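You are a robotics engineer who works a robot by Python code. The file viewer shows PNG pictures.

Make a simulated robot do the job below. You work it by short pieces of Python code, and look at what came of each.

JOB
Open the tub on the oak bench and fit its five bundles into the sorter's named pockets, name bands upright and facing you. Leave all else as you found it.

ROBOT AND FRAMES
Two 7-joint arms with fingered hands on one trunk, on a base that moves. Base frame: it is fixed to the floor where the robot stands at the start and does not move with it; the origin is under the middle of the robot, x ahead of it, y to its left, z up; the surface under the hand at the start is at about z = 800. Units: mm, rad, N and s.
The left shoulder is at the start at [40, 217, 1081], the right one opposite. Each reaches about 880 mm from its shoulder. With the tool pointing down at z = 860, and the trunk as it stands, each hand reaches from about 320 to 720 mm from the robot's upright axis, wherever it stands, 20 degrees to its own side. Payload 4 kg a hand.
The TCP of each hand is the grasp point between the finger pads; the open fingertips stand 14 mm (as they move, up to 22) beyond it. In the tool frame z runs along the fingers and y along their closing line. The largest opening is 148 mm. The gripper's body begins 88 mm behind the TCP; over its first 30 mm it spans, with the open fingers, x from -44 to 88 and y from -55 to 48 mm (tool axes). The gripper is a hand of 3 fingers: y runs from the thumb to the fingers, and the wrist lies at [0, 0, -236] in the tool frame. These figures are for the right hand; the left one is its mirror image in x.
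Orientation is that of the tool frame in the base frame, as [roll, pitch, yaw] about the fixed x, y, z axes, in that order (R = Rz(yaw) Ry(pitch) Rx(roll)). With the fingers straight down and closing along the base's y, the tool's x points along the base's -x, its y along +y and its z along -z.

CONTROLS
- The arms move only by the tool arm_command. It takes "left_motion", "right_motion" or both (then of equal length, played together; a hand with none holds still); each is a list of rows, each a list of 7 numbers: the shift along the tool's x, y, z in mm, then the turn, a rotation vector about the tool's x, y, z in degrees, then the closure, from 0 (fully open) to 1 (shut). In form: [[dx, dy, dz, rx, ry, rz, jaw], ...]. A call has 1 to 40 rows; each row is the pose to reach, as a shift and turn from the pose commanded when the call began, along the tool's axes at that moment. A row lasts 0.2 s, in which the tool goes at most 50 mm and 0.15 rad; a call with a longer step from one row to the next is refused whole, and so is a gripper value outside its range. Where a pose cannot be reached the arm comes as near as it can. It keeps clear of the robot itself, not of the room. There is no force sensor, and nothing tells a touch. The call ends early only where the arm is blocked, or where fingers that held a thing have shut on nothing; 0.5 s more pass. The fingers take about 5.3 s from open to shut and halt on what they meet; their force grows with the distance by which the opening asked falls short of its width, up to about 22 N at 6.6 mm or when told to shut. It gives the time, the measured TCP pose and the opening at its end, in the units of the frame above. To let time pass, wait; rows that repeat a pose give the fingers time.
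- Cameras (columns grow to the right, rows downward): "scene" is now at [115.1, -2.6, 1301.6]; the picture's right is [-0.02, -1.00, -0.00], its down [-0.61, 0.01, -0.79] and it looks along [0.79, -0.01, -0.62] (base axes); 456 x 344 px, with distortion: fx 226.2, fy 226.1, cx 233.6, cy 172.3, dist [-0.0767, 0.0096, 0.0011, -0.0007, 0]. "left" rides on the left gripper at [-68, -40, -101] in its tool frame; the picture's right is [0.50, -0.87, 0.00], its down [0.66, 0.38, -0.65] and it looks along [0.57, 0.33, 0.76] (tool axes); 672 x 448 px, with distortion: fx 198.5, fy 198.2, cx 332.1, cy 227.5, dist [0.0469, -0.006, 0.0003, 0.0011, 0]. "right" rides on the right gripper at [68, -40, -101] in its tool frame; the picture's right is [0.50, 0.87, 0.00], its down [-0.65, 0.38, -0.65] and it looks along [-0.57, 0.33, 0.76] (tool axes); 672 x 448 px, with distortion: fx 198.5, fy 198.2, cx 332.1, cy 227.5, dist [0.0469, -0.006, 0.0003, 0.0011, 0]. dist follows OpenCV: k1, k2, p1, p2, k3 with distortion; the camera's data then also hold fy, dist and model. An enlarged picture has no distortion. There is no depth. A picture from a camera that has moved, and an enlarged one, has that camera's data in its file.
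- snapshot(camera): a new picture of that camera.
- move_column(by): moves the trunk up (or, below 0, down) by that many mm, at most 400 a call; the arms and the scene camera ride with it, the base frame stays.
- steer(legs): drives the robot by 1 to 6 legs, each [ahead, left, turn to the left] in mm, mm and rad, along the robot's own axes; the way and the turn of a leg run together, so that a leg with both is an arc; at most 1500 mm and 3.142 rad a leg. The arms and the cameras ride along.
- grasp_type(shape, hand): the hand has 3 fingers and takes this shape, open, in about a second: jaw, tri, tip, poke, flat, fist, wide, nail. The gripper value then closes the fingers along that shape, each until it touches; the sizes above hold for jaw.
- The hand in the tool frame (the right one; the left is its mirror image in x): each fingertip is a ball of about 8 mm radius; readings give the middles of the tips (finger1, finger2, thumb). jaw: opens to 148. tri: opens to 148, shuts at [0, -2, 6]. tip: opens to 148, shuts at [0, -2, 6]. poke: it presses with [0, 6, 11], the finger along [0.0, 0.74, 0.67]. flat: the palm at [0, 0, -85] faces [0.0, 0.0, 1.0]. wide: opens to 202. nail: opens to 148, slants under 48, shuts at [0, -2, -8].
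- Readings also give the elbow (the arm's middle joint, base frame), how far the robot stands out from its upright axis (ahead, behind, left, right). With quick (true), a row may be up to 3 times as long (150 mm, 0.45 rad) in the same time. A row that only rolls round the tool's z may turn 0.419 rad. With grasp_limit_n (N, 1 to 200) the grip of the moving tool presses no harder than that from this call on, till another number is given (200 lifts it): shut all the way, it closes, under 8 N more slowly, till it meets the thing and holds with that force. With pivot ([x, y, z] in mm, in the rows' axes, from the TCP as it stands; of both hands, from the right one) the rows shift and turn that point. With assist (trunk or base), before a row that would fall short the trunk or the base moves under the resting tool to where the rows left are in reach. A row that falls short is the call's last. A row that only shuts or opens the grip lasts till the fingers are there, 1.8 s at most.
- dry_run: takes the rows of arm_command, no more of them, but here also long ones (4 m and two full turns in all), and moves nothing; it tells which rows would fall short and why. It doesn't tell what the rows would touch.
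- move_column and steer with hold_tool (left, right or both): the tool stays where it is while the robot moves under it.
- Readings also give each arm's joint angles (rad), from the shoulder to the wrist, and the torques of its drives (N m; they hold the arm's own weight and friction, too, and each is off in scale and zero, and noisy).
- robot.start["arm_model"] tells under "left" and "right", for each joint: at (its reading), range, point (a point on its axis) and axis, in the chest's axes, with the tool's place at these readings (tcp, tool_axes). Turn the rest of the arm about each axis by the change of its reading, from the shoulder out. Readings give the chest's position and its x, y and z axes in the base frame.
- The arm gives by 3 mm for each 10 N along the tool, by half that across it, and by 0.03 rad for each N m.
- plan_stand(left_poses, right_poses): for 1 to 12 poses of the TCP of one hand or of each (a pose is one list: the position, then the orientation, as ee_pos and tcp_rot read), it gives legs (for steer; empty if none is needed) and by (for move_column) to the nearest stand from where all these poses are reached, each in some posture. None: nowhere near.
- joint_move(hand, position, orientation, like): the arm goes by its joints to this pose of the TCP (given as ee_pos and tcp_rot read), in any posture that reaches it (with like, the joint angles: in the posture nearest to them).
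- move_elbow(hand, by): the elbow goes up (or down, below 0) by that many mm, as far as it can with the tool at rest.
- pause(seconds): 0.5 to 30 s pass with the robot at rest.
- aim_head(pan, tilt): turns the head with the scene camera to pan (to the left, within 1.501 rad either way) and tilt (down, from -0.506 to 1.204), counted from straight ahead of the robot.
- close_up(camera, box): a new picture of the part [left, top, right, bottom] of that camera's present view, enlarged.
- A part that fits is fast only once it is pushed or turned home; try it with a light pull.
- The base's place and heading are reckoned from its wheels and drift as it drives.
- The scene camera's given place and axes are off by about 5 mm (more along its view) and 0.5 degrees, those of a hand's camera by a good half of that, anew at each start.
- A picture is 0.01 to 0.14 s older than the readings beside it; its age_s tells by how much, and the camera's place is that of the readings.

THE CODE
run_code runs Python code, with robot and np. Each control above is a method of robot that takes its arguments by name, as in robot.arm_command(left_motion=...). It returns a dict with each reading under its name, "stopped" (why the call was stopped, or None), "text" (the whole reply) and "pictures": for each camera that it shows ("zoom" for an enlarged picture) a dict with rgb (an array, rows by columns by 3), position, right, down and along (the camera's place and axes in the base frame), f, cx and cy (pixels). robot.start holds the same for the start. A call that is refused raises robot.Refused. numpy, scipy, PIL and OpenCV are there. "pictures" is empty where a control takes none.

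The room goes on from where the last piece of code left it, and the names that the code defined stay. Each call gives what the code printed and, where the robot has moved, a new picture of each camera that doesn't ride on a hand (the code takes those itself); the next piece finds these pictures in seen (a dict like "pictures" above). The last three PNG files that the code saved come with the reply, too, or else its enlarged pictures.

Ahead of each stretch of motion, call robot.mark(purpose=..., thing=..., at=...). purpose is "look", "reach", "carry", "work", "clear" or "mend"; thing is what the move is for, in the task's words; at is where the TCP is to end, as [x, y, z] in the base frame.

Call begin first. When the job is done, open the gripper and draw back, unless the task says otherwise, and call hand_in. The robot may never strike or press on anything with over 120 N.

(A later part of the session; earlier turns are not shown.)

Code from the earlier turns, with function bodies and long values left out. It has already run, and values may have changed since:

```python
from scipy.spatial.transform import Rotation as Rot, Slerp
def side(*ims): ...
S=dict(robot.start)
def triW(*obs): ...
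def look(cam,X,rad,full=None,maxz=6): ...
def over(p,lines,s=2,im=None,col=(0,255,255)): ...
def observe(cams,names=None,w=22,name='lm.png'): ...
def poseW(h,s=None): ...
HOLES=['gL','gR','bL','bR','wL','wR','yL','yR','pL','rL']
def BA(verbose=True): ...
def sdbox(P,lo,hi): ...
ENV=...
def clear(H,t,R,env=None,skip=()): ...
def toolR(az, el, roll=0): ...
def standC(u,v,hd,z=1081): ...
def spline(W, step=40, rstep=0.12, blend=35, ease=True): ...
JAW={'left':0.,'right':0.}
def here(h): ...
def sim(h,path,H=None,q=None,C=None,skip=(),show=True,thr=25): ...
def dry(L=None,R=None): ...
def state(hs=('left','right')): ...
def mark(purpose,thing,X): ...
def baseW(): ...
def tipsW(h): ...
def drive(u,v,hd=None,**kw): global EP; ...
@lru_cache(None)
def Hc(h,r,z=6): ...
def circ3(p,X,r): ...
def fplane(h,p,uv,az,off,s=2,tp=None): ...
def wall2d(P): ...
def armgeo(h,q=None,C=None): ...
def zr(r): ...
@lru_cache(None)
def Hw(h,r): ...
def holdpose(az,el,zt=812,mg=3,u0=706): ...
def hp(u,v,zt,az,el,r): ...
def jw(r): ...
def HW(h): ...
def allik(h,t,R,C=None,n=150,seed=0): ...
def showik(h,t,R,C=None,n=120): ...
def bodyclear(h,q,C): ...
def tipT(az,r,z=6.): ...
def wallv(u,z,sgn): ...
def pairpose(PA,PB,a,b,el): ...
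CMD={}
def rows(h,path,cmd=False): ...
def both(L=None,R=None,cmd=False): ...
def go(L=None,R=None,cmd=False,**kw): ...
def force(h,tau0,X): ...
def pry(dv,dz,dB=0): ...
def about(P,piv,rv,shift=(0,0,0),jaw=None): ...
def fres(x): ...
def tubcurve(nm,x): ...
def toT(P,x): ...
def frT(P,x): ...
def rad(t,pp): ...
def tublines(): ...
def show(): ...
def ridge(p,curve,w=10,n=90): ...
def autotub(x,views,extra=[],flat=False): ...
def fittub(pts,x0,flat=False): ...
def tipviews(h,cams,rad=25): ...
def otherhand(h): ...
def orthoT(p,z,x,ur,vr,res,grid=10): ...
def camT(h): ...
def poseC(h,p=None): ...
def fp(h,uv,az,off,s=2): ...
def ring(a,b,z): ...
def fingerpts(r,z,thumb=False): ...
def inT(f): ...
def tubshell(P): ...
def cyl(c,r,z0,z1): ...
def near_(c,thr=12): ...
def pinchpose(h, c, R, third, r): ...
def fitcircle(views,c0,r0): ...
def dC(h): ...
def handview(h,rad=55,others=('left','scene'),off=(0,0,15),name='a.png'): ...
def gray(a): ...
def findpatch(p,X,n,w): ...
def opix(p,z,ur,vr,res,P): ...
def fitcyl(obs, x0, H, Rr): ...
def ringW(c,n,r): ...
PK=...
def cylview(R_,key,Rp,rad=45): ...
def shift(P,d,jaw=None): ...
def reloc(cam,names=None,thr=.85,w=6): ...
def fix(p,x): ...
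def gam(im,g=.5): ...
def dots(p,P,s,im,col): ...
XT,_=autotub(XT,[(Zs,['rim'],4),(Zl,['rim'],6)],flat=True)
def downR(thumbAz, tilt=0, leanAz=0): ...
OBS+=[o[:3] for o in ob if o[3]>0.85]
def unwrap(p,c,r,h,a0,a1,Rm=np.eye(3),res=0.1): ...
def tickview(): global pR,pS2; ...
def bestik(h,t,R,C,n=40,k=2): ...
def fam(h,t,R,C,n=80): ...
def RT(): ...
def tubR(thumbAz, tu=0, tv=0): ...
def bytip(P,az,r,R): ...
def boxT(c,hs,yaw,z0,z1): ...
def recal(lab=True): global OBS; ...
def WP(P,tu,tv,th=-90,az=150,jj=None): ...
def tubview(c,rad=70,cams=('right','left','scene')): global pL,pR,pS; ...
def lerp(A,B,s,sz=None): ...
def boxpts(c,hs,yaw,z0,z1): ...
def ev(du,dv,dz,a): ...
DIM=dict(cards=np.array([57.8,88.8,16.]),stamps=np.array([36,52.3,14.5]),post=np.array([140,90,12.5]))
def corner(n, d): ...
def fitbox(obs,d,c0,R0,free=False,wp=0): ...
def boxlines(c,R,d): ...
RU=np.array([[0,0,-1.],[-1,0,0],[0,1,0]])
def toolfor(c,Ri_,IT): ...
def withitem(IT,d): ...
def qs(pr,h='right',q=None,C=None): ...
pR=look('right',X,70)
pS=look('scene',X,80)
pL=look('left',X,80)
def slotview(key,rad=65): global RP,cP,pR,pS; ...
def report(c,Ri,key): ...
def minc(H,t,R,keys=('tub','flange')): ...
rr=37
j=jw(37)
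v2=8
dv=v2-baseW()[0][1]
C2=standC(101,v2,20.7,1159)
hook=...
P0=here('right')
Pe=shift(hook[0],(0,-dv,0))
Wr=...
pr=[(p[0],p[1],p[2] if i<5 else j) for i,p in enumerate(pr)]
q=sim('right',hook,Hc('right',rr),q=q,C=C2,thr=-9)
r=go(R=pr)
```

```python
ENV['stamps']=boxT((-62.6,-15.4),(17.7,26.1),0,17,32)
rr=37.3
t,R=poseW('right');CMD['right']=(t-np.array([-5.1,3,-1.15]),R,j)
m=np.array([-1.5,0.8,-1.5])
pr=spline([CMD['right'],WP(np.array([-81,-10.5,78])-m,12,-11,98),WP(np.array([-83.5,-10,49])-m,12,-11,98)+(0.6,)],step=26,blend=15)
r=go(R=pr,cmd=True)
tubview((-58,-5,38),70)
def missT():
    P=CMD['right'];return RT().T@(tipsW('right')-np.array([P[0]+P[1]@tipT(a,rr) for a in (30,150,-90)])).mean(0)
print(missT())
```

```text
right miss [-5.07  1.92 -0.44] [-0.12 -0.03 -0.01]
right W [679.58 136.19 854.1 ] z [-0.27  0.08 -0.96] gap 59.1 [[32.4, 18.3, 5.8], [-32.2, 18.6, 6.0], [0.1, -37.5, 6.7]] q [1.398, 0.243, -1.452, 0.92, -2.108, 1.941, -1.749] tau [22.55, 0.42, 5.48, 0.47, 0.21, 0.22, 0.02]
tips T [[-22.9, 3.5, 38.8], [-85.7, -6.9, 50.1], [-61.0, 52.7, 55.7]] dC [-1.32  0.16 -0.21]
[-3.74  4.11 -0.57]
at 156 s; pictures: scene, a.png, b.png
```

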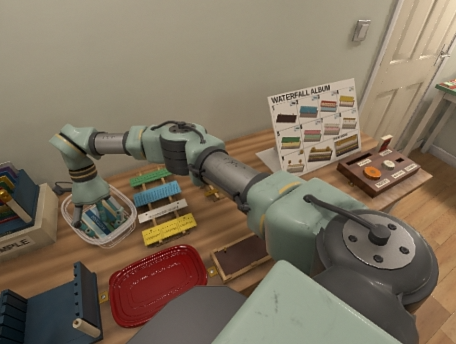

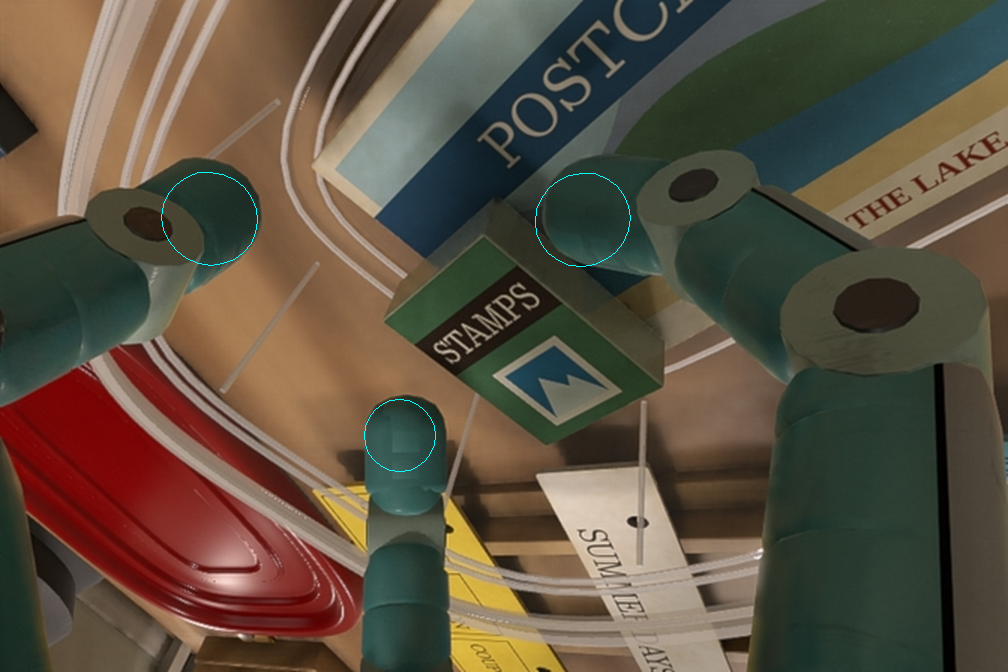

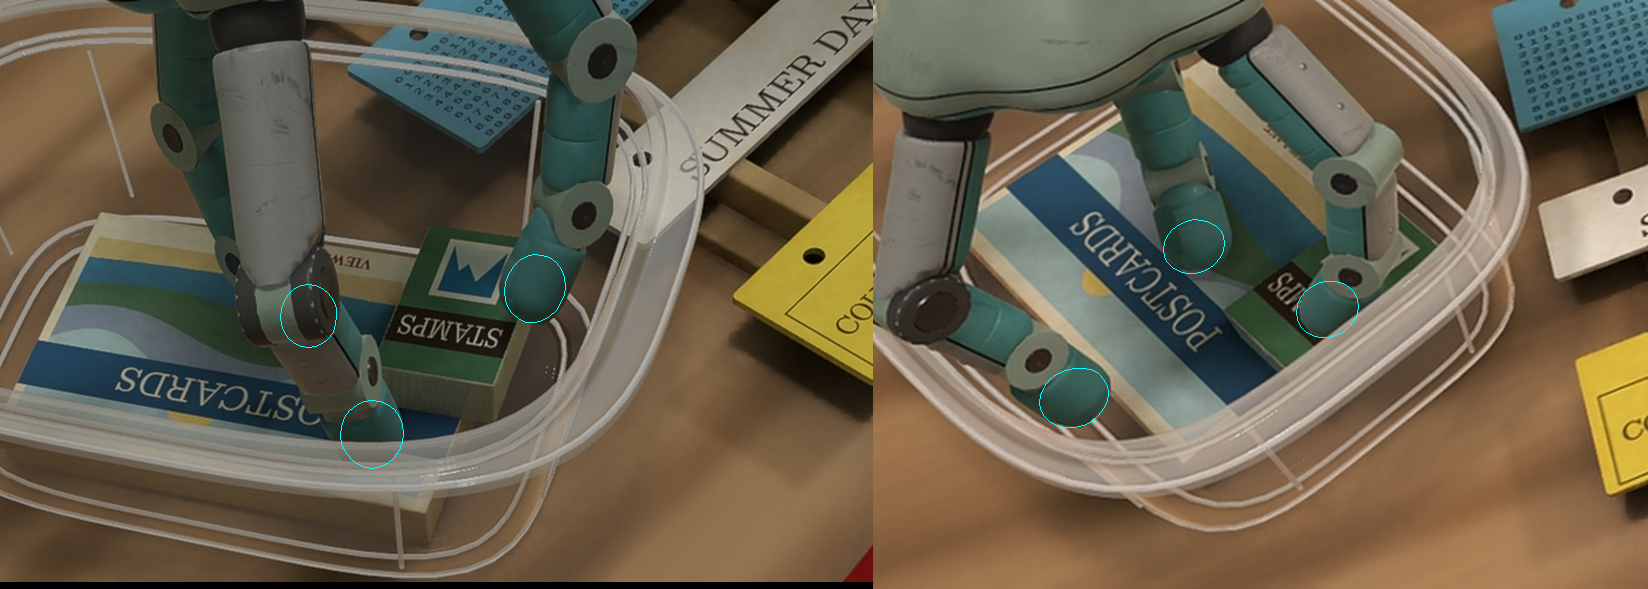

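```python
m=np.array([-4.0,4.1,-0.6])
pr=[WP(np.array(P)-m,*a) for P,a in (((-86,-8.5,44),(12,-11,98)),((-86.3,-9.5,39),(12,-11,98)),((-85.3,-10,37.3),(11.3,-10.8,97.7)),((-80,-12,36),(9.7,-9.5,96)),((-72.5,-15.5,34.6),(7.7,-7.7,94)),((-66,-18.5,33.5),(6,-6,92)))]
sim('right',pr,Hc('right',37),thr=10)
mark('work','stamps bundle',pr[-1][0])
r=go(R=pr,cmd=True)
tubview((-42,-12,35),70);print(missT())
side(*[orthoT(p,32,XT,(-95,-5),(-65,35),0.18,10) for p in (pR,pL,pS)]).save('c.png')
```

```text
right 6 rows; err 0.3 q [ 1.39  0.22 -1.47  0.86 -2.19  1.86 -1.64] margin [1.57 0.62 1.1  0.81 0.67 0.92 1.2 ] maxdq 0.08 {'tub': (4.6, 'f11', 1), 'post': (2.0, 'f02', 3), 'stamps': (-5.9, 'f12', 5)}
right miss [-4.71  0.45 -1.9 ] [0.01 0.08 0.33]
right W [705.81 130.71 836.9 ] z [-0.14  0.05 -0.99] gap 59.3 [[32.4, 18.3, 5.8], [-32.2, 18.6, 6.0], [0.1, -37.5, 6.7]] q [1.388, 0.241, -1.47, 0.929, -2.19, 1.859, -1.597] tau [23.84, -0.46, 5.27, -0.2, 0.04, 0.16, 0.03]
tips T [[-1.7, -17.1, 25.9], [-65.9, -20.3, 32.2], [-35.8, 37.0, 34.3]] dC [-0.49  0.2  -1.93]
[-4.01  2.62 -2.05]
at 158 s; pictures: scene, a.png, b.png, c.png
```

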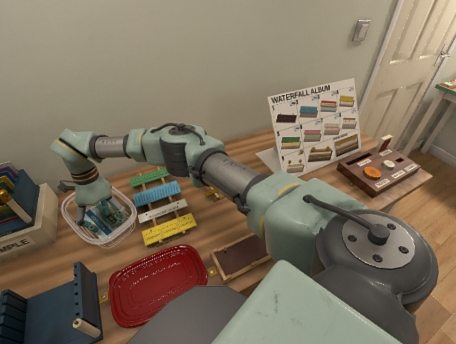

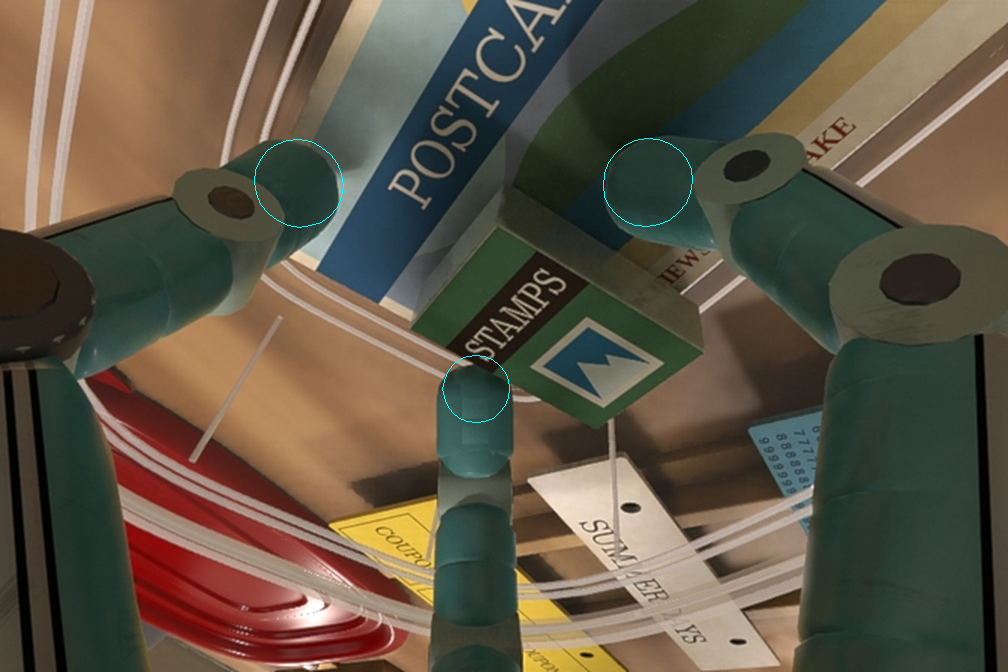

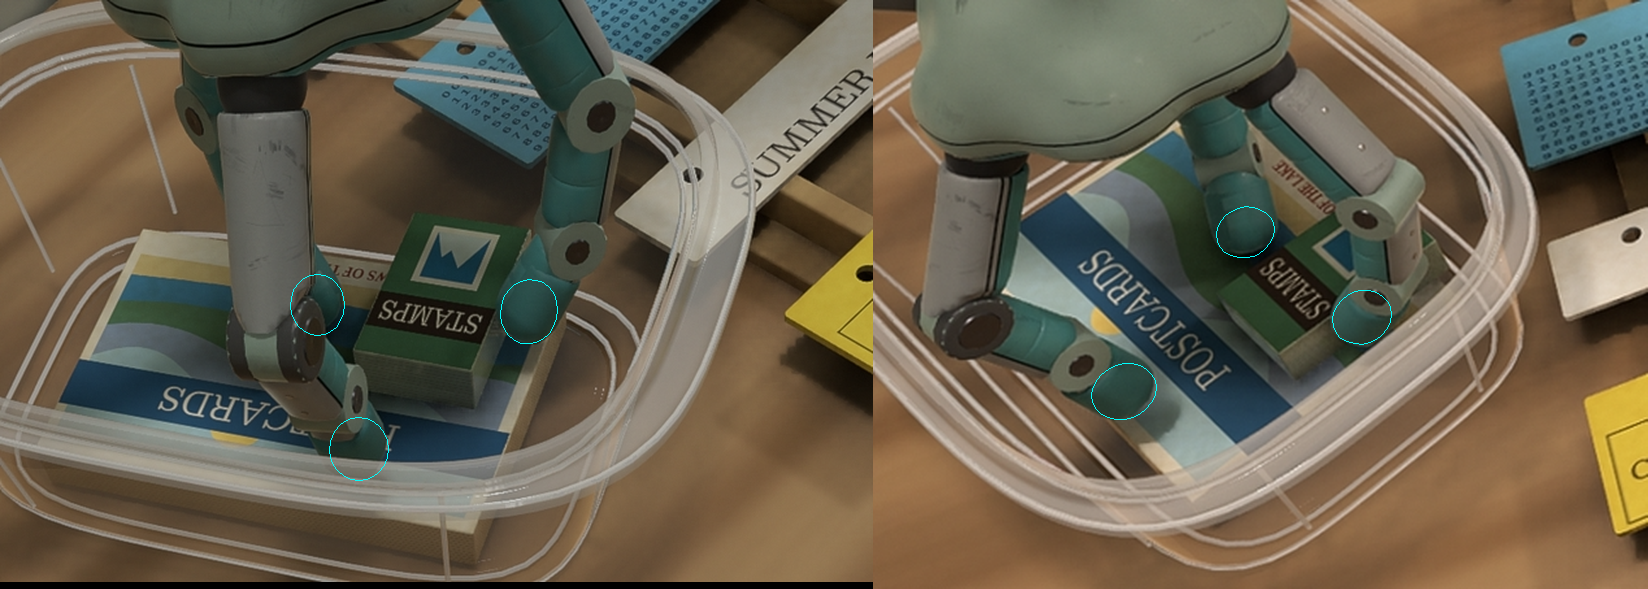

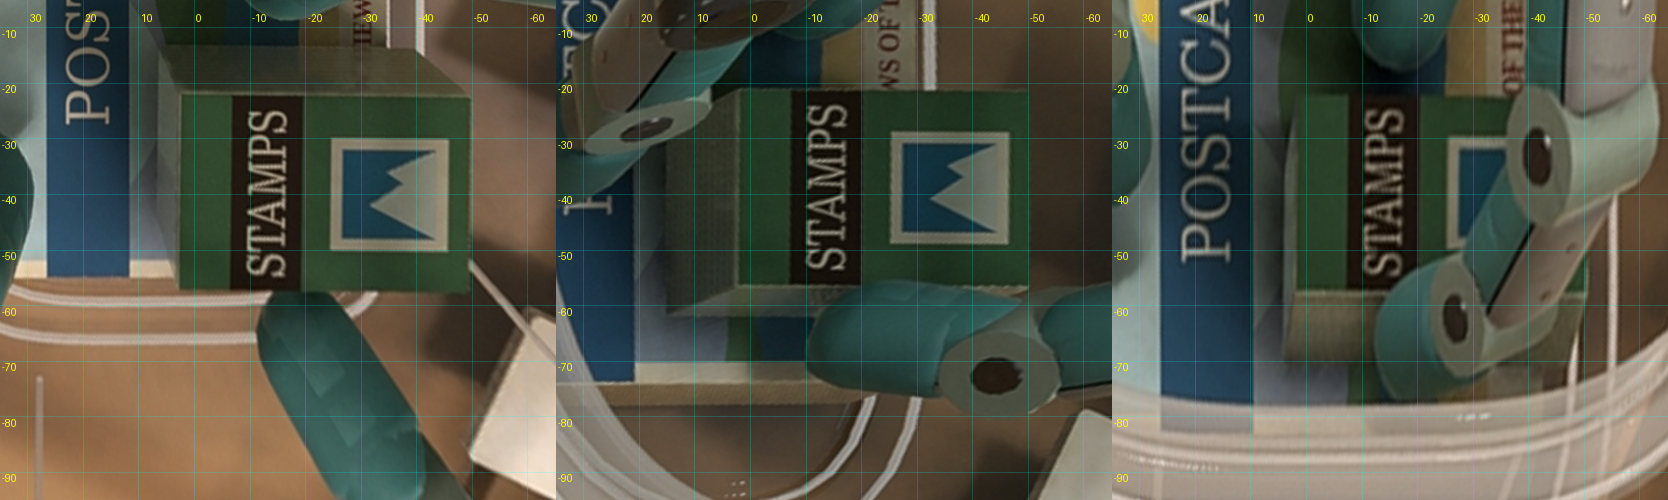

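```python
ENV['stamps']=boxT((-39.6,-23.8),(17.7,26.1),-0.5,17,32)
m=np.array([-3.8,3.3,-2.0])
Rg=tubR(89.5,0.3,-1);tg=frT(np.array([-39.5,1.8,26.4])-m,XT)-6*Rg[:,2]
P0=CMD['right'];Pg=(tg,Rg,j)
pr=[lerp(P0,Pg,0.4,0.3),lerp(P0,Pg,0.8,0.75),Pg]
for p in pr: print(toT(np.array([p[0]+p[1]@tipT(a,rr) for a in (30,150,-90)]),XT).round(1)+m,near_(clear(Hc('right',37),p[0]+RT()@m,p[1]),8))
mark('reach','stamps bundle',tg)
r=go(R=pr,cmd=True)
tubview((-40,-12,30),65);print(missT())
```

```text
[[ -3.8 -16.9  26.1]
 [-68.3 -18.2  30.2]
 [-36.9  38.2  32.2]] {'tub': (7.4, 'f21'), 'post': (1.2, 'f02'), 'stamps': (2.8, 'f12')}
[[ -6.2 -17.1  26. ]
 [-70.7 -17.1  27.6]
 [-38.4  38.8  28.8]] {'tub': (4.8, 'f21'), 'post': (1.1, 'f02'), 'stamps': (5.2, 'f12')}
[[ -7.4 -17.1  25.9]
 [-72.  -16.6  26.2]
 [-39.2  39.1  27. ]] {'tub': (3.0, 'f21'), 'post': (0.9, 'f02'), 'stamps': (6.2, 'f02')}
right miss [-4.22  0.8  -1.3 ] [ 0.19 -0.25 -0.18]
right W [700.23 130.21 833.1 ] z [-0.01  0.02 -1.  ] gap 59.3 [[32.4, 18.3, 5.8], [-32.2, 18.6, 6.0], [0.1, -37.5, 6.7]] q [1.377, 0.286, -1.489, 1.14, -2.306, 1.813, -1.353] tau [23.01, -0.61, 5.4, 0.92, -0.06, 0.25, 0.03]
tips T [[-7.0, -17.7, 27.0], [-71.6, -17.2, 26.8], [-38.6, 38.5, 27.1]] dC [ 0.81 -0.98 -0.13]
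[-3.35  2.72 -1.46]
at 159 s; pictures: scene, a.png, b.png
```

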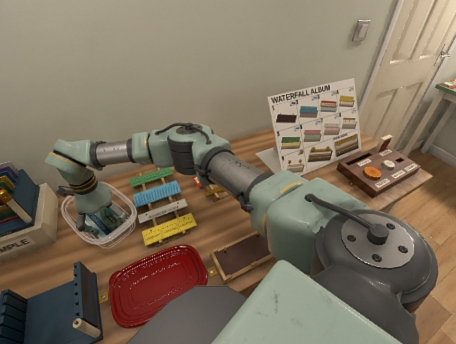

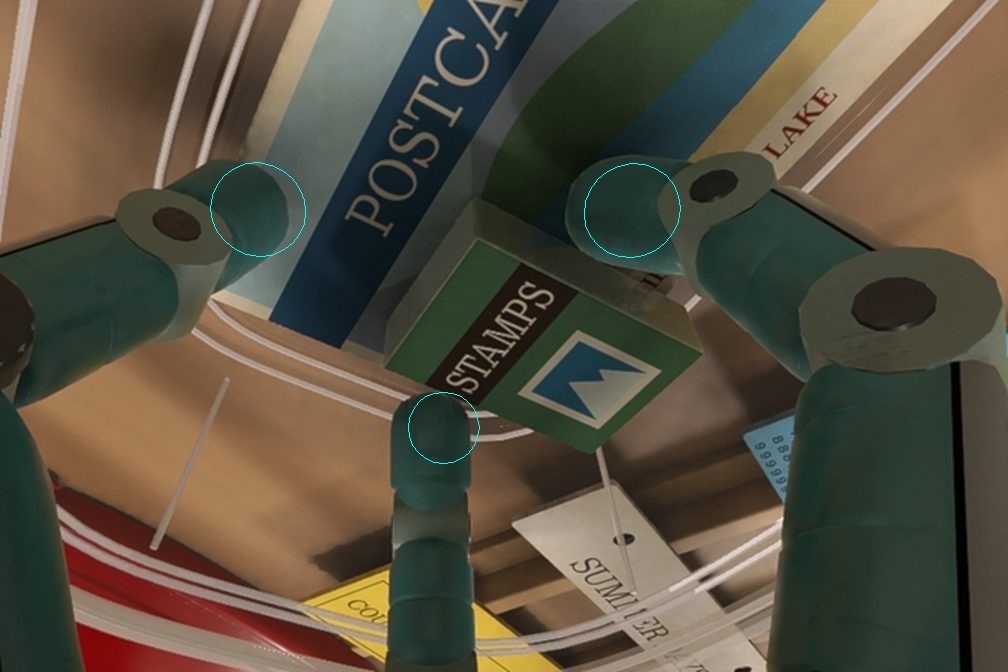

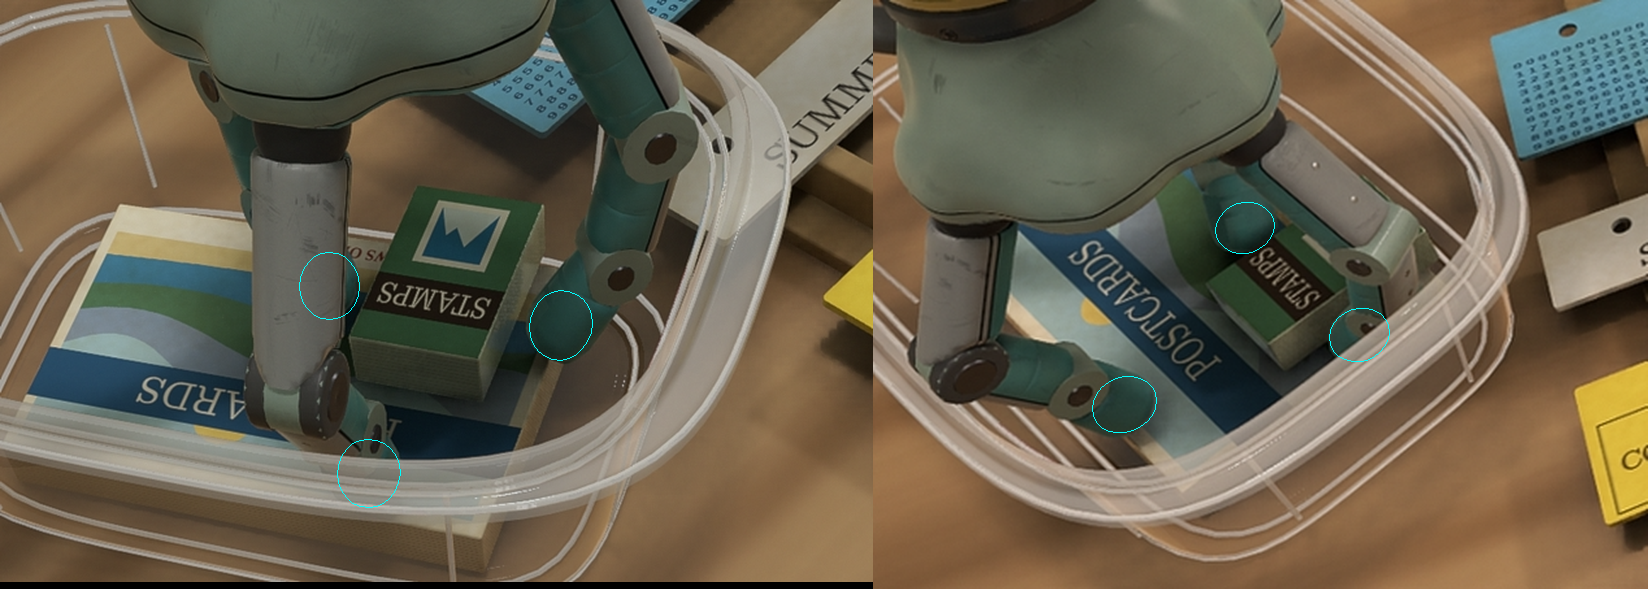

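```python
Pc=shift(CMD['right'],RT()@np.array([-0.4,2.5,-0.8]),jw(23))
r=go(R=[Pc]*4,cmd=True,grasp_limit_n=9)
tubview((-40,-12,30),65)
side(*[orthoT(p,32,XT,(-95,-5),(-65,35),0.18,10) for p in (pR,pL,pS)]).save('c.png')
```

```text
right miss [-4.13  1.94 -0.9 ] [ 0.17 -0.2  -0.18]
right W [698.9  133.44 832.7 ] z [-0.01  0.02 -1.  ] gap 37.7 [[24.0, 10.0, 4.8], [-22.9, 8.6, 5.1], [0.3, -19.1, 2.6]] q [1.377, 0.281, -1.491, 1.138, -2.307, 1.813, -1.349] tau [22.54, -0.45, 5.96, 0.16, 0.01, 0.17, -0.01]
tips T [[-15.1, -5.8, 27.7], [-62.0, -3.8, 27.5], [-38.5, 23.5, 30.5]] dC [ 1.29 -0.14 -1.17]
at 161 s; pictures: scene, a.png, b.png, c.png
```

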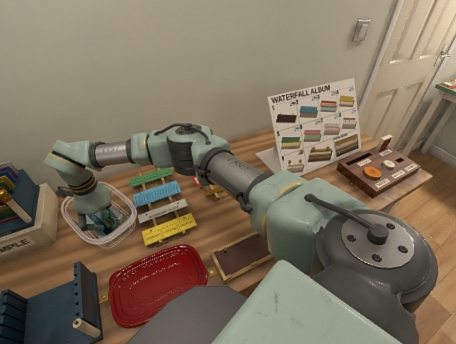

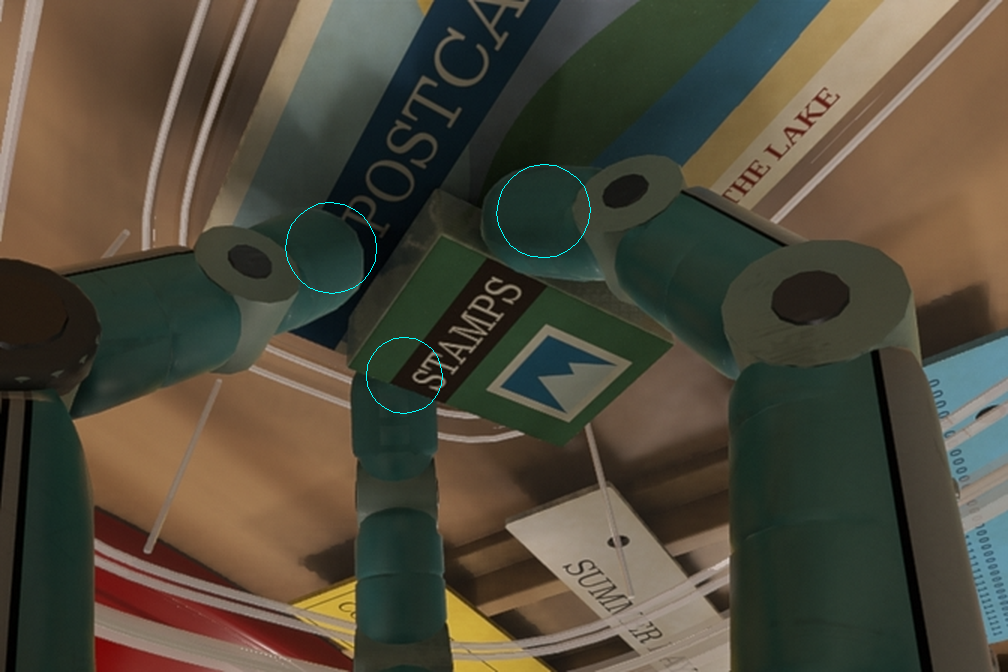

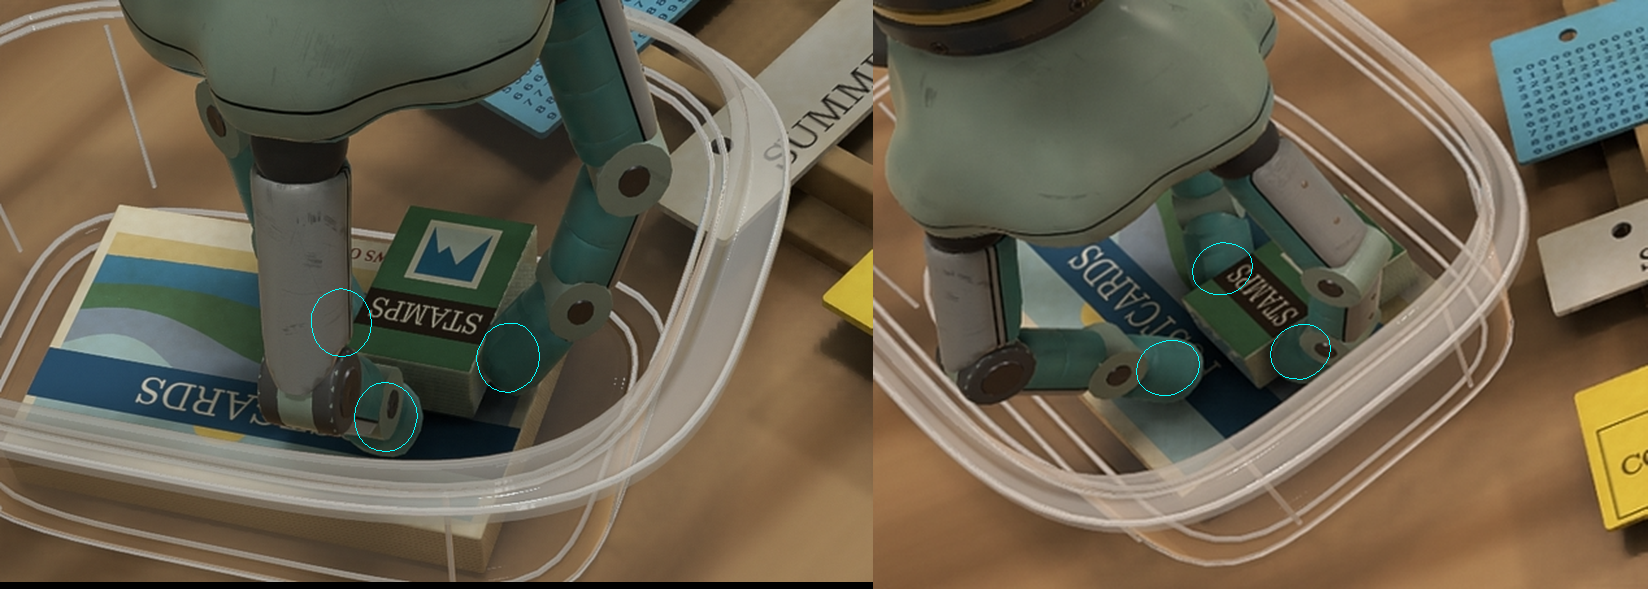

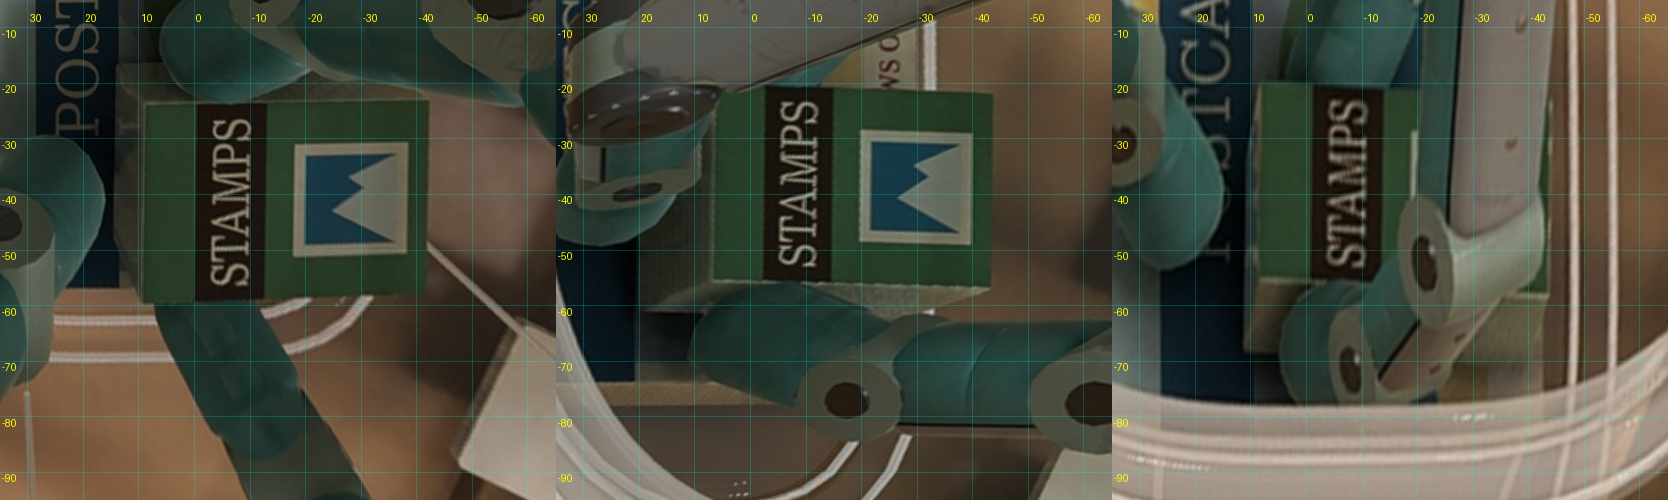

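```python
DIM['stamps']=np.array([35.3,52.2,15.])
obs=[(pR,'TR',441,235,1.5),(pR,'TL',348,366,1.5),(pR,'BL',565,446,1.5),(pR,'BR',674,343,1.5),(pR,'tr',438,189,1.5),
(pL,'BR',411,205,1.3),(pL,'BL',536,224,1.3),(pL,'TL',481,374,1.3),(pL,'tl',475,417,1.3),
(pS,'TR',1181-873,298,1.7),(pS,'TL',1242-873,358,1.7),(pS,'tl',1261-873,389,1.7)]
c,Ri=fitbox(obs,DIM['stamps'],frT(np.array([-39.5,-17,25.]),XT),RT(),free=True)
t,R=poseW('right');IT=(R.T@(c-t),R.T@Ri);print(IT[0],IT[1].round(3),'tips in item',((tipsW('right')-c)@Ri).round(1))
HI=withitem(IT,DIM['stamps']);j2=JAW['right']
tU,RUt=toolfor(PK['stamps']+np.array([0,0,26.1+16]),RU,IT);print(tU,RUt[:,2])
def moved(P,u,v,hd):
    b,a=baseW();Q=Rot.from_euler('z',np.radians(hd)-a).as_matrix();return (Q@(P[0]-np.r_[b,0])+np.array([u,v,0]),Q@P[1],P[2])
P0=here('right')
W1=[P0,shift(P0,(3,-1,18))+(0.5,),shift(P0,(2,-6,75)),(np.array([668,85,950.]),downR(105,3,120),j2)]
p1=spline(W1,step=40,rstep=0.11,blend=30);q1=sim('right',p1,HI,thr=12)
for st in ((110,-200,0),(105,-200,8),(110,-185,0),(110,-220,0)):
    C3=standC(*st,1159);A=moved(W1[-1],*st)
    W2=[A,(np.array([560,-620,950.]),downR(40,14,20),j2),(np.array([505,-830,940.]),downR(6,52,2),j2),(tU+np.array([0,4,18]),RUt,j2),(tU,RUt,j2,0.5),(tU-np.array([0,0,35]),RUt,j2,0.5)]
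    p2=spline(W2,step=46,rstep=0.11,blend=60);Q=qs(p2,q=q1,C=C3);D=np.abs(np.diff(Q,axis=0))
    print(st,A[0],'d',np.linalg.norm(p2[-1][0]-236*RUt[:,2]-C3[0]-C3[1]@np.array([40,-217,0])).round(),'travel',D.sum(0).round(1),'elbow',armgeo('right',Q[-1],C3)[0][3].round());sim('right',p2,HI,q=q1,C=C3,thr=40)
```

```text
res [0.5 1.  0.4 0.7 0.4 0.6 0.5 1.7 0.6 0.7 0.9 0.3] c [706.85 114.44 826.32] dims [35.11 51.48 14.58]
[-0.59 20.71  6.  ] [[ 1.   -0.02 -0.01]
 [-0.02 -1.    0.02]
 [-0.01 -0.02 -1.  ]] tips in item [[ 24.8  10.3   0.7]
 [-22.1  12.5   0.9]
 [  1.7  39.8   2.6]]
[ 473.94 -910.35  898.73] [ 1.    0.01 -0.02]
right 5 rows; err 0.2 q [ 1.54  0.47 -1.43  1.46 -2.25  2.03 -1.16] margin [1.43 0.68 1.07 1.06 0.56 0.84 1.61] maxdq 0.17 {'stamps': (-1.5, 'item', 0)}
(110, -200, 0) [ 665.39 -329.26  950.  ] d 579.0 travel [2.2 1.8 1.7 1.4 1.6 2.3 2.4] elbow [  72. -701.  941.]
right 25 rows; err 0.2 q [ 2.69  2.31 -2.45  1.1  -0.75  0.98 -2.06] margin [0.28 0.25 0.11 0.54 0.57 0.84 0.94] maxdq 0.30 {'easel': (22.9, 'f02', 1), 'milk': (21.4, 'f11', 23), 'sorter': (-16.8, 'item', 24), 'table': (16.8, 'item', 24)}
(105, -200, 8) [ 672.97 -250.7   950.  ] d 583.0 travel [1.8 2.  1.3 1.5 1.4 2.1 2.3] elbow [  93. -683.  930.]
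right 26 rows; err 0.1 q [ 2.59  2.43 -2.16  1.08 -0.94  1.1  -2.02] margin [0.38 0.14 0.41 0.48 0.57 0.83 0.98] maxdq 0.21 {'easel': (32.6, 'f01', 2), 'milk': (21.4, 'f11', 24), 'sorter': (-16.8, 'item', 25), 'table': (16.8, 'item', 25)}
(110, -185, 0) [ 665.39 -314.26  950.  ] d 591.0 travel [2.1 1.8 1.7 1.4 1.7 2.3 2.3] elbow [  83. -696.  951.]
right 25 rows; err 0.3 q [ 2.71  2.26 -2.5   1.01 -0.69  1.04 -2.12] margin [0.26 0.3  0.06 0.59 0.58 0.84 0.88] maxdq 0.28 {'easel': (22.9, 'f02', 1), 'milk': (21.4, 'f11', 23), 'sorter': (-16.8, 'item', 24), 'table': (16.8, 'item', 24)}
(110, -220, 0) [ 665.39 -349.26  950.  ] d 562.0 travel [2.2 1.9 1.7 1.4 1.5 2.4 2.6] elbow [  61. -706.  927.]
right 25 rows; err 0.2 q [ 2.68  2.38 -2.4   1.22 -0.84  0.93 -1.97] margin [0.29 0.19 0.16 0.49 0.56 0.84 1.03] maxdq 0.34 {'easel': (22.9, 'f02', 1), 'milk': (21.4, 'f11', 23), 'sorter': (-16.8, 'item', 24), 'table': (16.8, 'item', 24)}
at 161 s; pictures: none, as the robot has not moved
```

```python
ENV.pop('stamps',None)
W1=[P0,shift(P0,(2,-1,18))+(0.5,),shift(P0,(0,-5,75)),(np.array([660,80,950.]),downR(105,3,120),j2)]
p1=spline(W1,step=40,rstep=0.11,blend=30);sim('right',p1,HI,thr=12)
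mark('carry','stamps bundle',tU-np.array([0,0,36]))
r=go(R=p1)
t,R=poseW('right');pR=look('right',t+R@IT[0],60);over(pR,boxlines(t+R@IT[0]+dC('right'),R@IT[1],DIM['stamps']),1.2).save('a.png')
pT=look('left',frT(np.array([0,0,40.]),XT),140);over(pT,[tubcurve('rim',XT)],1.5).save('c.png')
if not r['stopped'] and S['right_finger_gap']>33: drive(108,-190,5);state()
t,R=poseW('right');pR=look('right',t+R@IT[0],60);over(pR,boxlines(t+R@IT[0]+dC('right'),R@IT[1],DIM['stamps']),1.2).save('b.png')
```

```text
right 6 rows; err 0.2 q [ 1.53  0.49 -1.43  1.51 -2.26  2.03 -1.14] margin [1.43 0.68 1.07 1.01 0.56 0.83 1.62] maxdq 0.14 {'post': (11.2, 'item', 0)}
right miss [ 0.18 -0.53 -1.  ] [-0.16  0.16  0.53]
right W [660.18  79.47 949.  ] z [-0.03  0.04 -1.  ] gap 37.8 [[23.3, 8.1, 4.7], [-22.3, 7.5, 5.0], [0.3, -19.1, 1.6]] q [1.529, 0.492, -1.407, 1.525, -2.278, 2.059, -1.141] tau [21.41, 0.42, 6.53, -0.65, 0.07, 0.22, -0.09]
stopped None base [ 105.54 -187.48] 5.235783094440374 t 171.6
left W [ 570.5    -1.47 1027.  ] z [ 0.5  -0.71 -0.5 ] gap 106.3 [[-52.5, 30.6, 6.8], [54.1, 30.7, 4.9], [-0.3, -62.1, 5.6]] q [1.332, 1.166, -1.311, 2.218, -1.785, 0.703, -1.428] tau [11.23, 1.99, 8.11, 1.66, 0.01, -0.59, 0.06]
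right W [ 663.08 -265.06  949.7 ] z [-0.02  0.05 -1.  ] gap 37.8 [[23.3, 8.1, 4.7], [-22.3, 7.5, 5.0], [0.3, -19.1, 1.6]] q [1.529, 0.492, -1.407, 1.524, -2.276, 2.059, -1.143] tau [21.52, 0.54, 6.56, -0.23, -0.02, 0.27, 0.0]
at 172 s; pictures: scene, a.png, c.png, b.png
```

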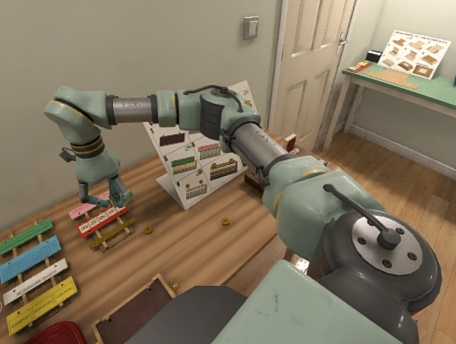

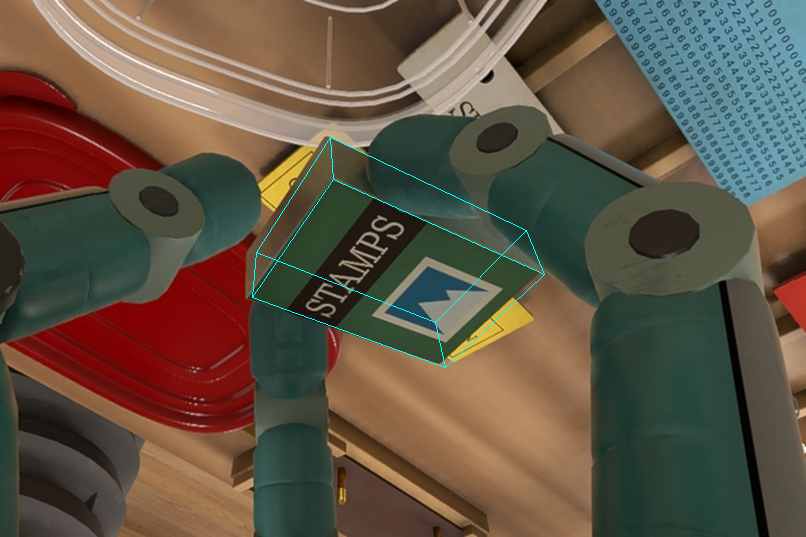

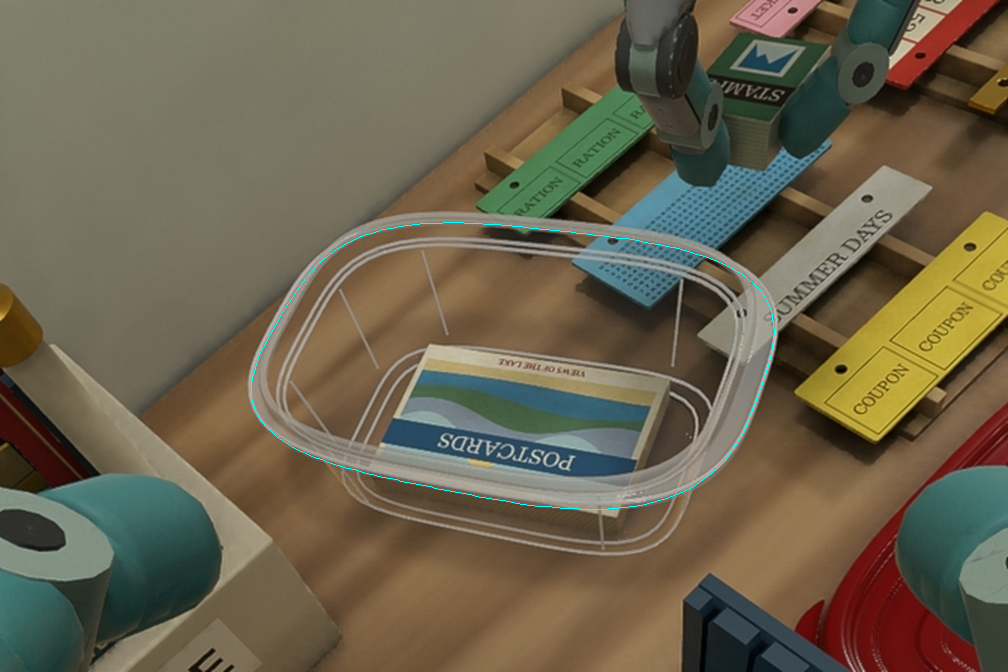

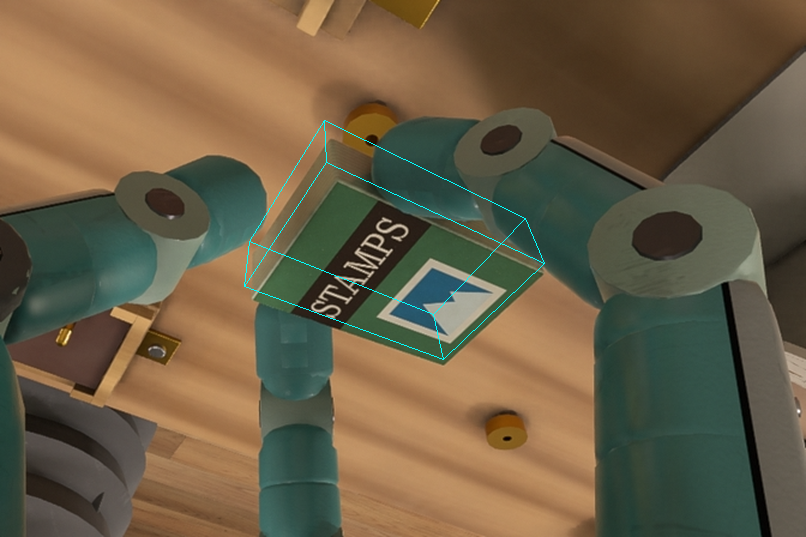

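```python
recal(False)
t,R=poseW('right')
obs=[(pR,'TR',338,179,1.2),(pR,'TL',252,299,1.2),(pR,'BL',444,365,1.2),(pR,'BR',545,265,1.2),(pR,'tr',330,138,1.2)]
c,Ri=fitbox(obs,DIM['stamps'],t+R@IT[0],R@IT[1]);IT=(R.T@(c-t-dC('right')),R.T@Ri);print(IT[0],IT[1].round(3))
HI=withitem(IT,DIM['stamps'])
tU,RUt=toolfor(PK['stamps']+np.array([0,0,26.1+17]),RU,IT);print(tU,RUt[:,2])
W2=[here('right'),(np.array([545,-610,950.]),downR(42,13,20),j2),(np.array([500,-825,940.]),downR(6,48,2),j2),(tU+np.array([0,4,16]),RUt,j2),(tU,RUt,j2,0.5)]
p2=spline(W2,step=46,rstep=0.115,blend=60);sim('right',p2,HI,thr=45);dry(R=p2+[shift(p2[-1],(0,0,-20)),shift(p2[-1],(0,0,-38))])
```

```text
[]
rms 0.4 worst [(72, 'tabroot', 'right', 1.1), (43, 'gL', 'right', 1.1), (56, 'sT', 'right', 1.1), (28, 'sT', 'right', 1.0)] epoch 7 [-0.08 -0.54  0.31]
scene [-0.11 -1.31 -5.82  0.51 -0.27 -0.09] sd [0.6  0.88 0.48 0.07 0.06 0.03]
left [-2.16  3.41  6.81  0.18  0.1   0.28] sd [0.59 0.52 0.54 0.13 0.15 0.11]
right [-0.1  -3.51 -0.65  0.07  0.12  0.32] sd [0.51 0.52 0.52 0.08 0.1  0.11]
FD [ 66.99 -48.79   8.48  78.56 -17.08   8.08] [0.23 0.32 0.1  0.48 0.36 0.81 0.19 0.54 0.56 0.13 0.1  0.21 0.38 0.13]
(array([ 105.54, -187.48]), np.float64(0.09138166195686127))
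res [0.3 0.5 0.3 0.6 0.5] c [ 661.54 -286.41  940.8 ] dims [35.3 52.2 15. ]
[-3.05 23.11  6.98] [[ 1.   -0.    0.02]
 [-0.01 -1.    0.08]
 [ 0.02 -0.08 -1.  ]]
[ 474.36 -912.31  902.5 ] [ 1.   -0.02 -0.08]
right 23 rows; err 0.1 q [ 2.5   2.33 -2.19  1.2  -0.87  0.92 -1.85] margin [0.46 0.24 0.37 0.49 0.56 0.8  1.15] maxdq 0.21 {'easel': (39.6, 'f02', 2), 'milk': (25.0, 'item', 18), 'sorter': (16.8, 'item', 22)}
dry: every row is in reach
right fingertips at the last pose, as now bent (base frame): [[116.0, -1045.0, 852.0], [134.0, -1001.0, 854.0], [124.0, -1022.0, 881.0]]
at 176 s; pictures: scene, lm.png
```

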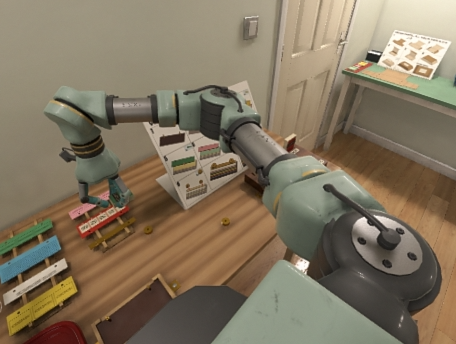

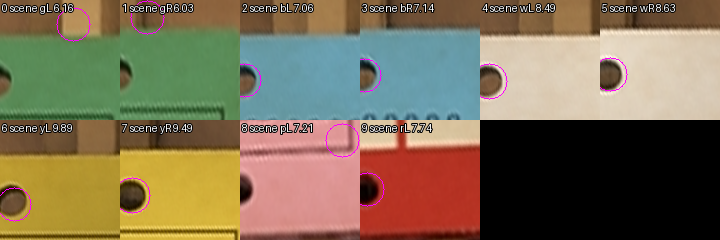

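```python
ob=observe(['scene','left'],names=HOLES,w=22);g=[o for o in ob if o[3]>10.5];print([o[0] for o in g])
OBS+=[o[:3] for o in g];BA(1);print(baseW());state(['right'])
p=look('scene',np.array([562,-899,880.]),120);over(p,boxlines(np.array([562,-899.4,852.6]),RU,DIM['cards']),2).save('a.png')
```

```text
['gL', 'gR', 'bL', 'bR', 'wL', 'wR', 'yL', 'yR', 'pL', 'rL', 'gL', 'bL', 'bR', 'wL', 'wR', 'yL', 'yR', 'pL', 'rL']
rms 0.41 worst [(43, 'gL', 'right', 1.2), (72, 'tabroot', 'right', 1.2), (83, 'wR', 'left', 1.1), (56, 'sT', 'right', 1.1)] epoch 7 [ 3.85 -3.8  -0.36]
scene [-0.03 -1.14 -5.82  0.51 -0.29 -0.09] sd [0.58 0.84 0.48 0.07 0.05 0.03]
left [-1.85  3.36  6.81  0.21 -0.04  0.33] sd [0.55 0.51 0.5  0.12 0.13 0.1 ]
right [-0.15 -3.6  -0.6   0.08  0.12  0.32] sd [0.5  0.51 0.51 0.08 0.1  0.11]
FD [ 67.02 -48.63   8.45  78.59 -16.95   8.08] [0.27 0.3  0.11 0.48 0.32 0.7  0.21 0.58 0.64 0.11 0.07 0.22 0.39 0.09]
(array([ 107.29, -191.95]), np.float64(0.07973297644907812))
right W [ 663.89 -276.03  949.7 ] z [-0.02  0.05 -1.  ] gap 37.8 [[23.3, 8.1, 4.7], [-22.3, 7.5, 5.0], [0.3, -19.1, 1.6]] q [1.529, 0.492, -1.407, 1.524, -2.276, 2.059, -1.143] tau [21.52, 0.54, 6.56, -0.23, -0.02, 0.27, 0.0]
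at 184 s; pictures: lm.png, a.png
```

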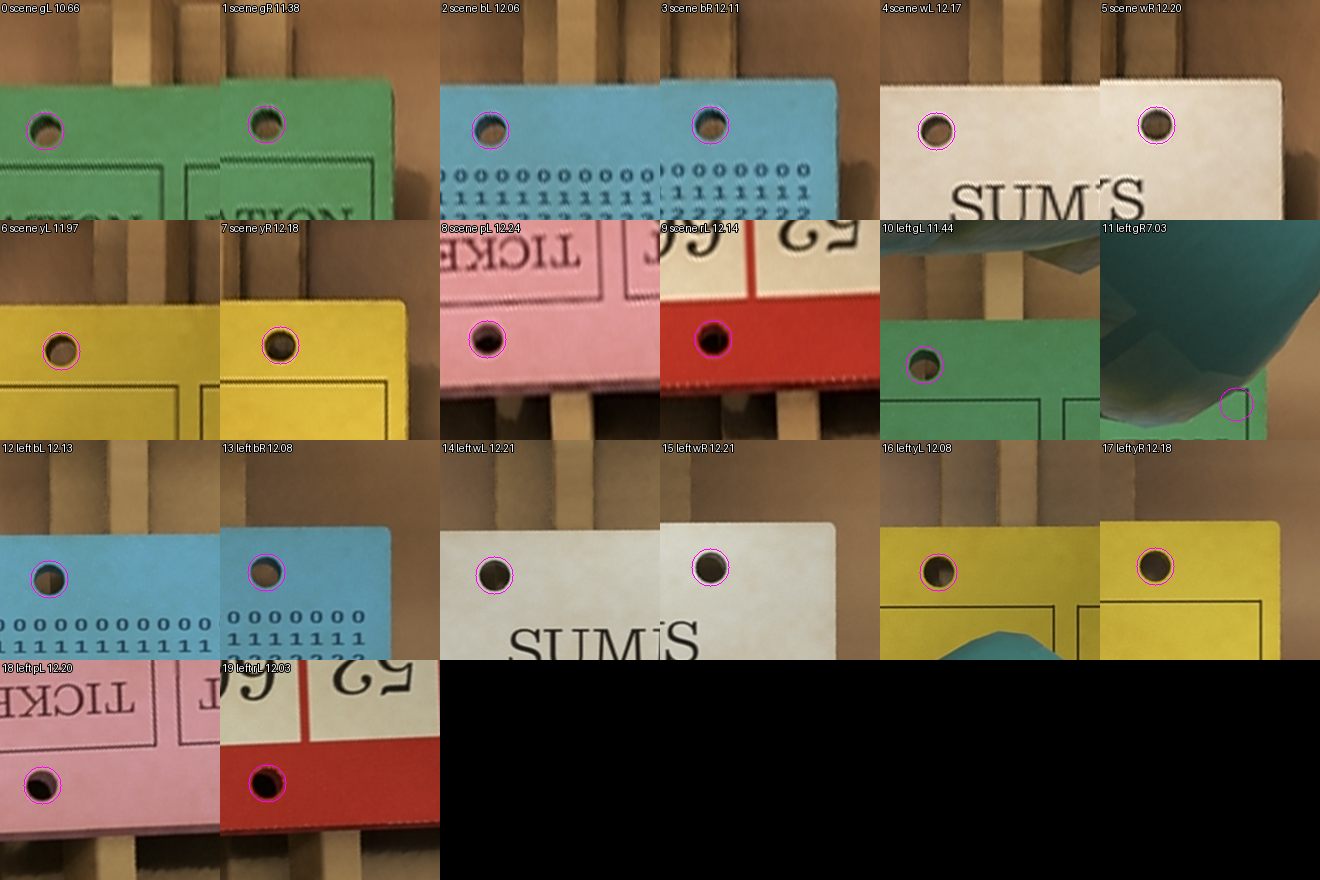

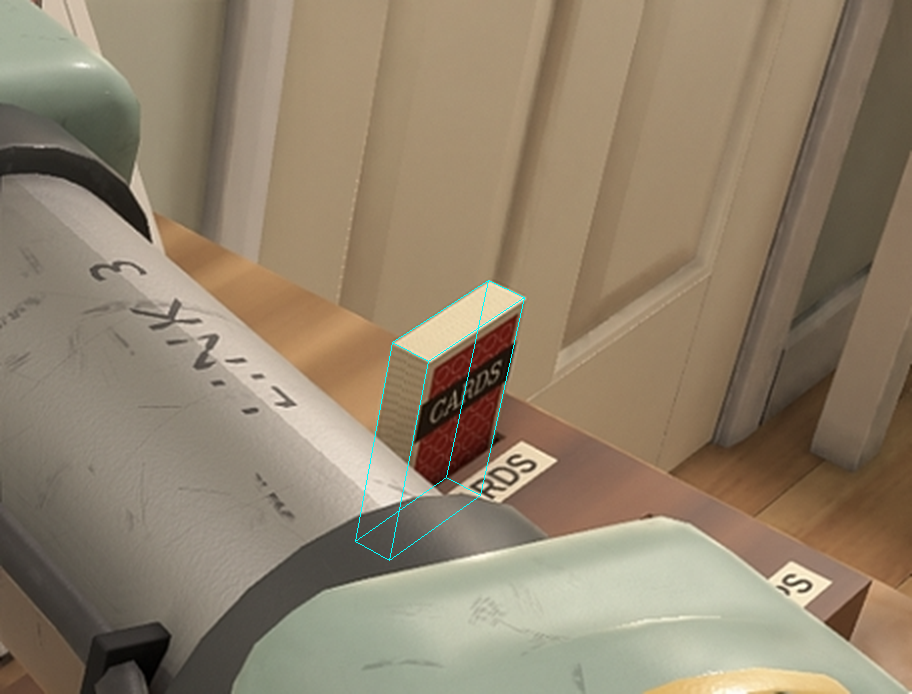

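```python
old=pR
t,R=poseW('right');pR=look('right',t+R@IT[0],60)
over(pR,boxlines(t+R@IT[0]+dC('right'),R@IT[1],DIM['stamps']),1.2).save('a.png')
```

```text
at 187 s; pictures: a.png
```

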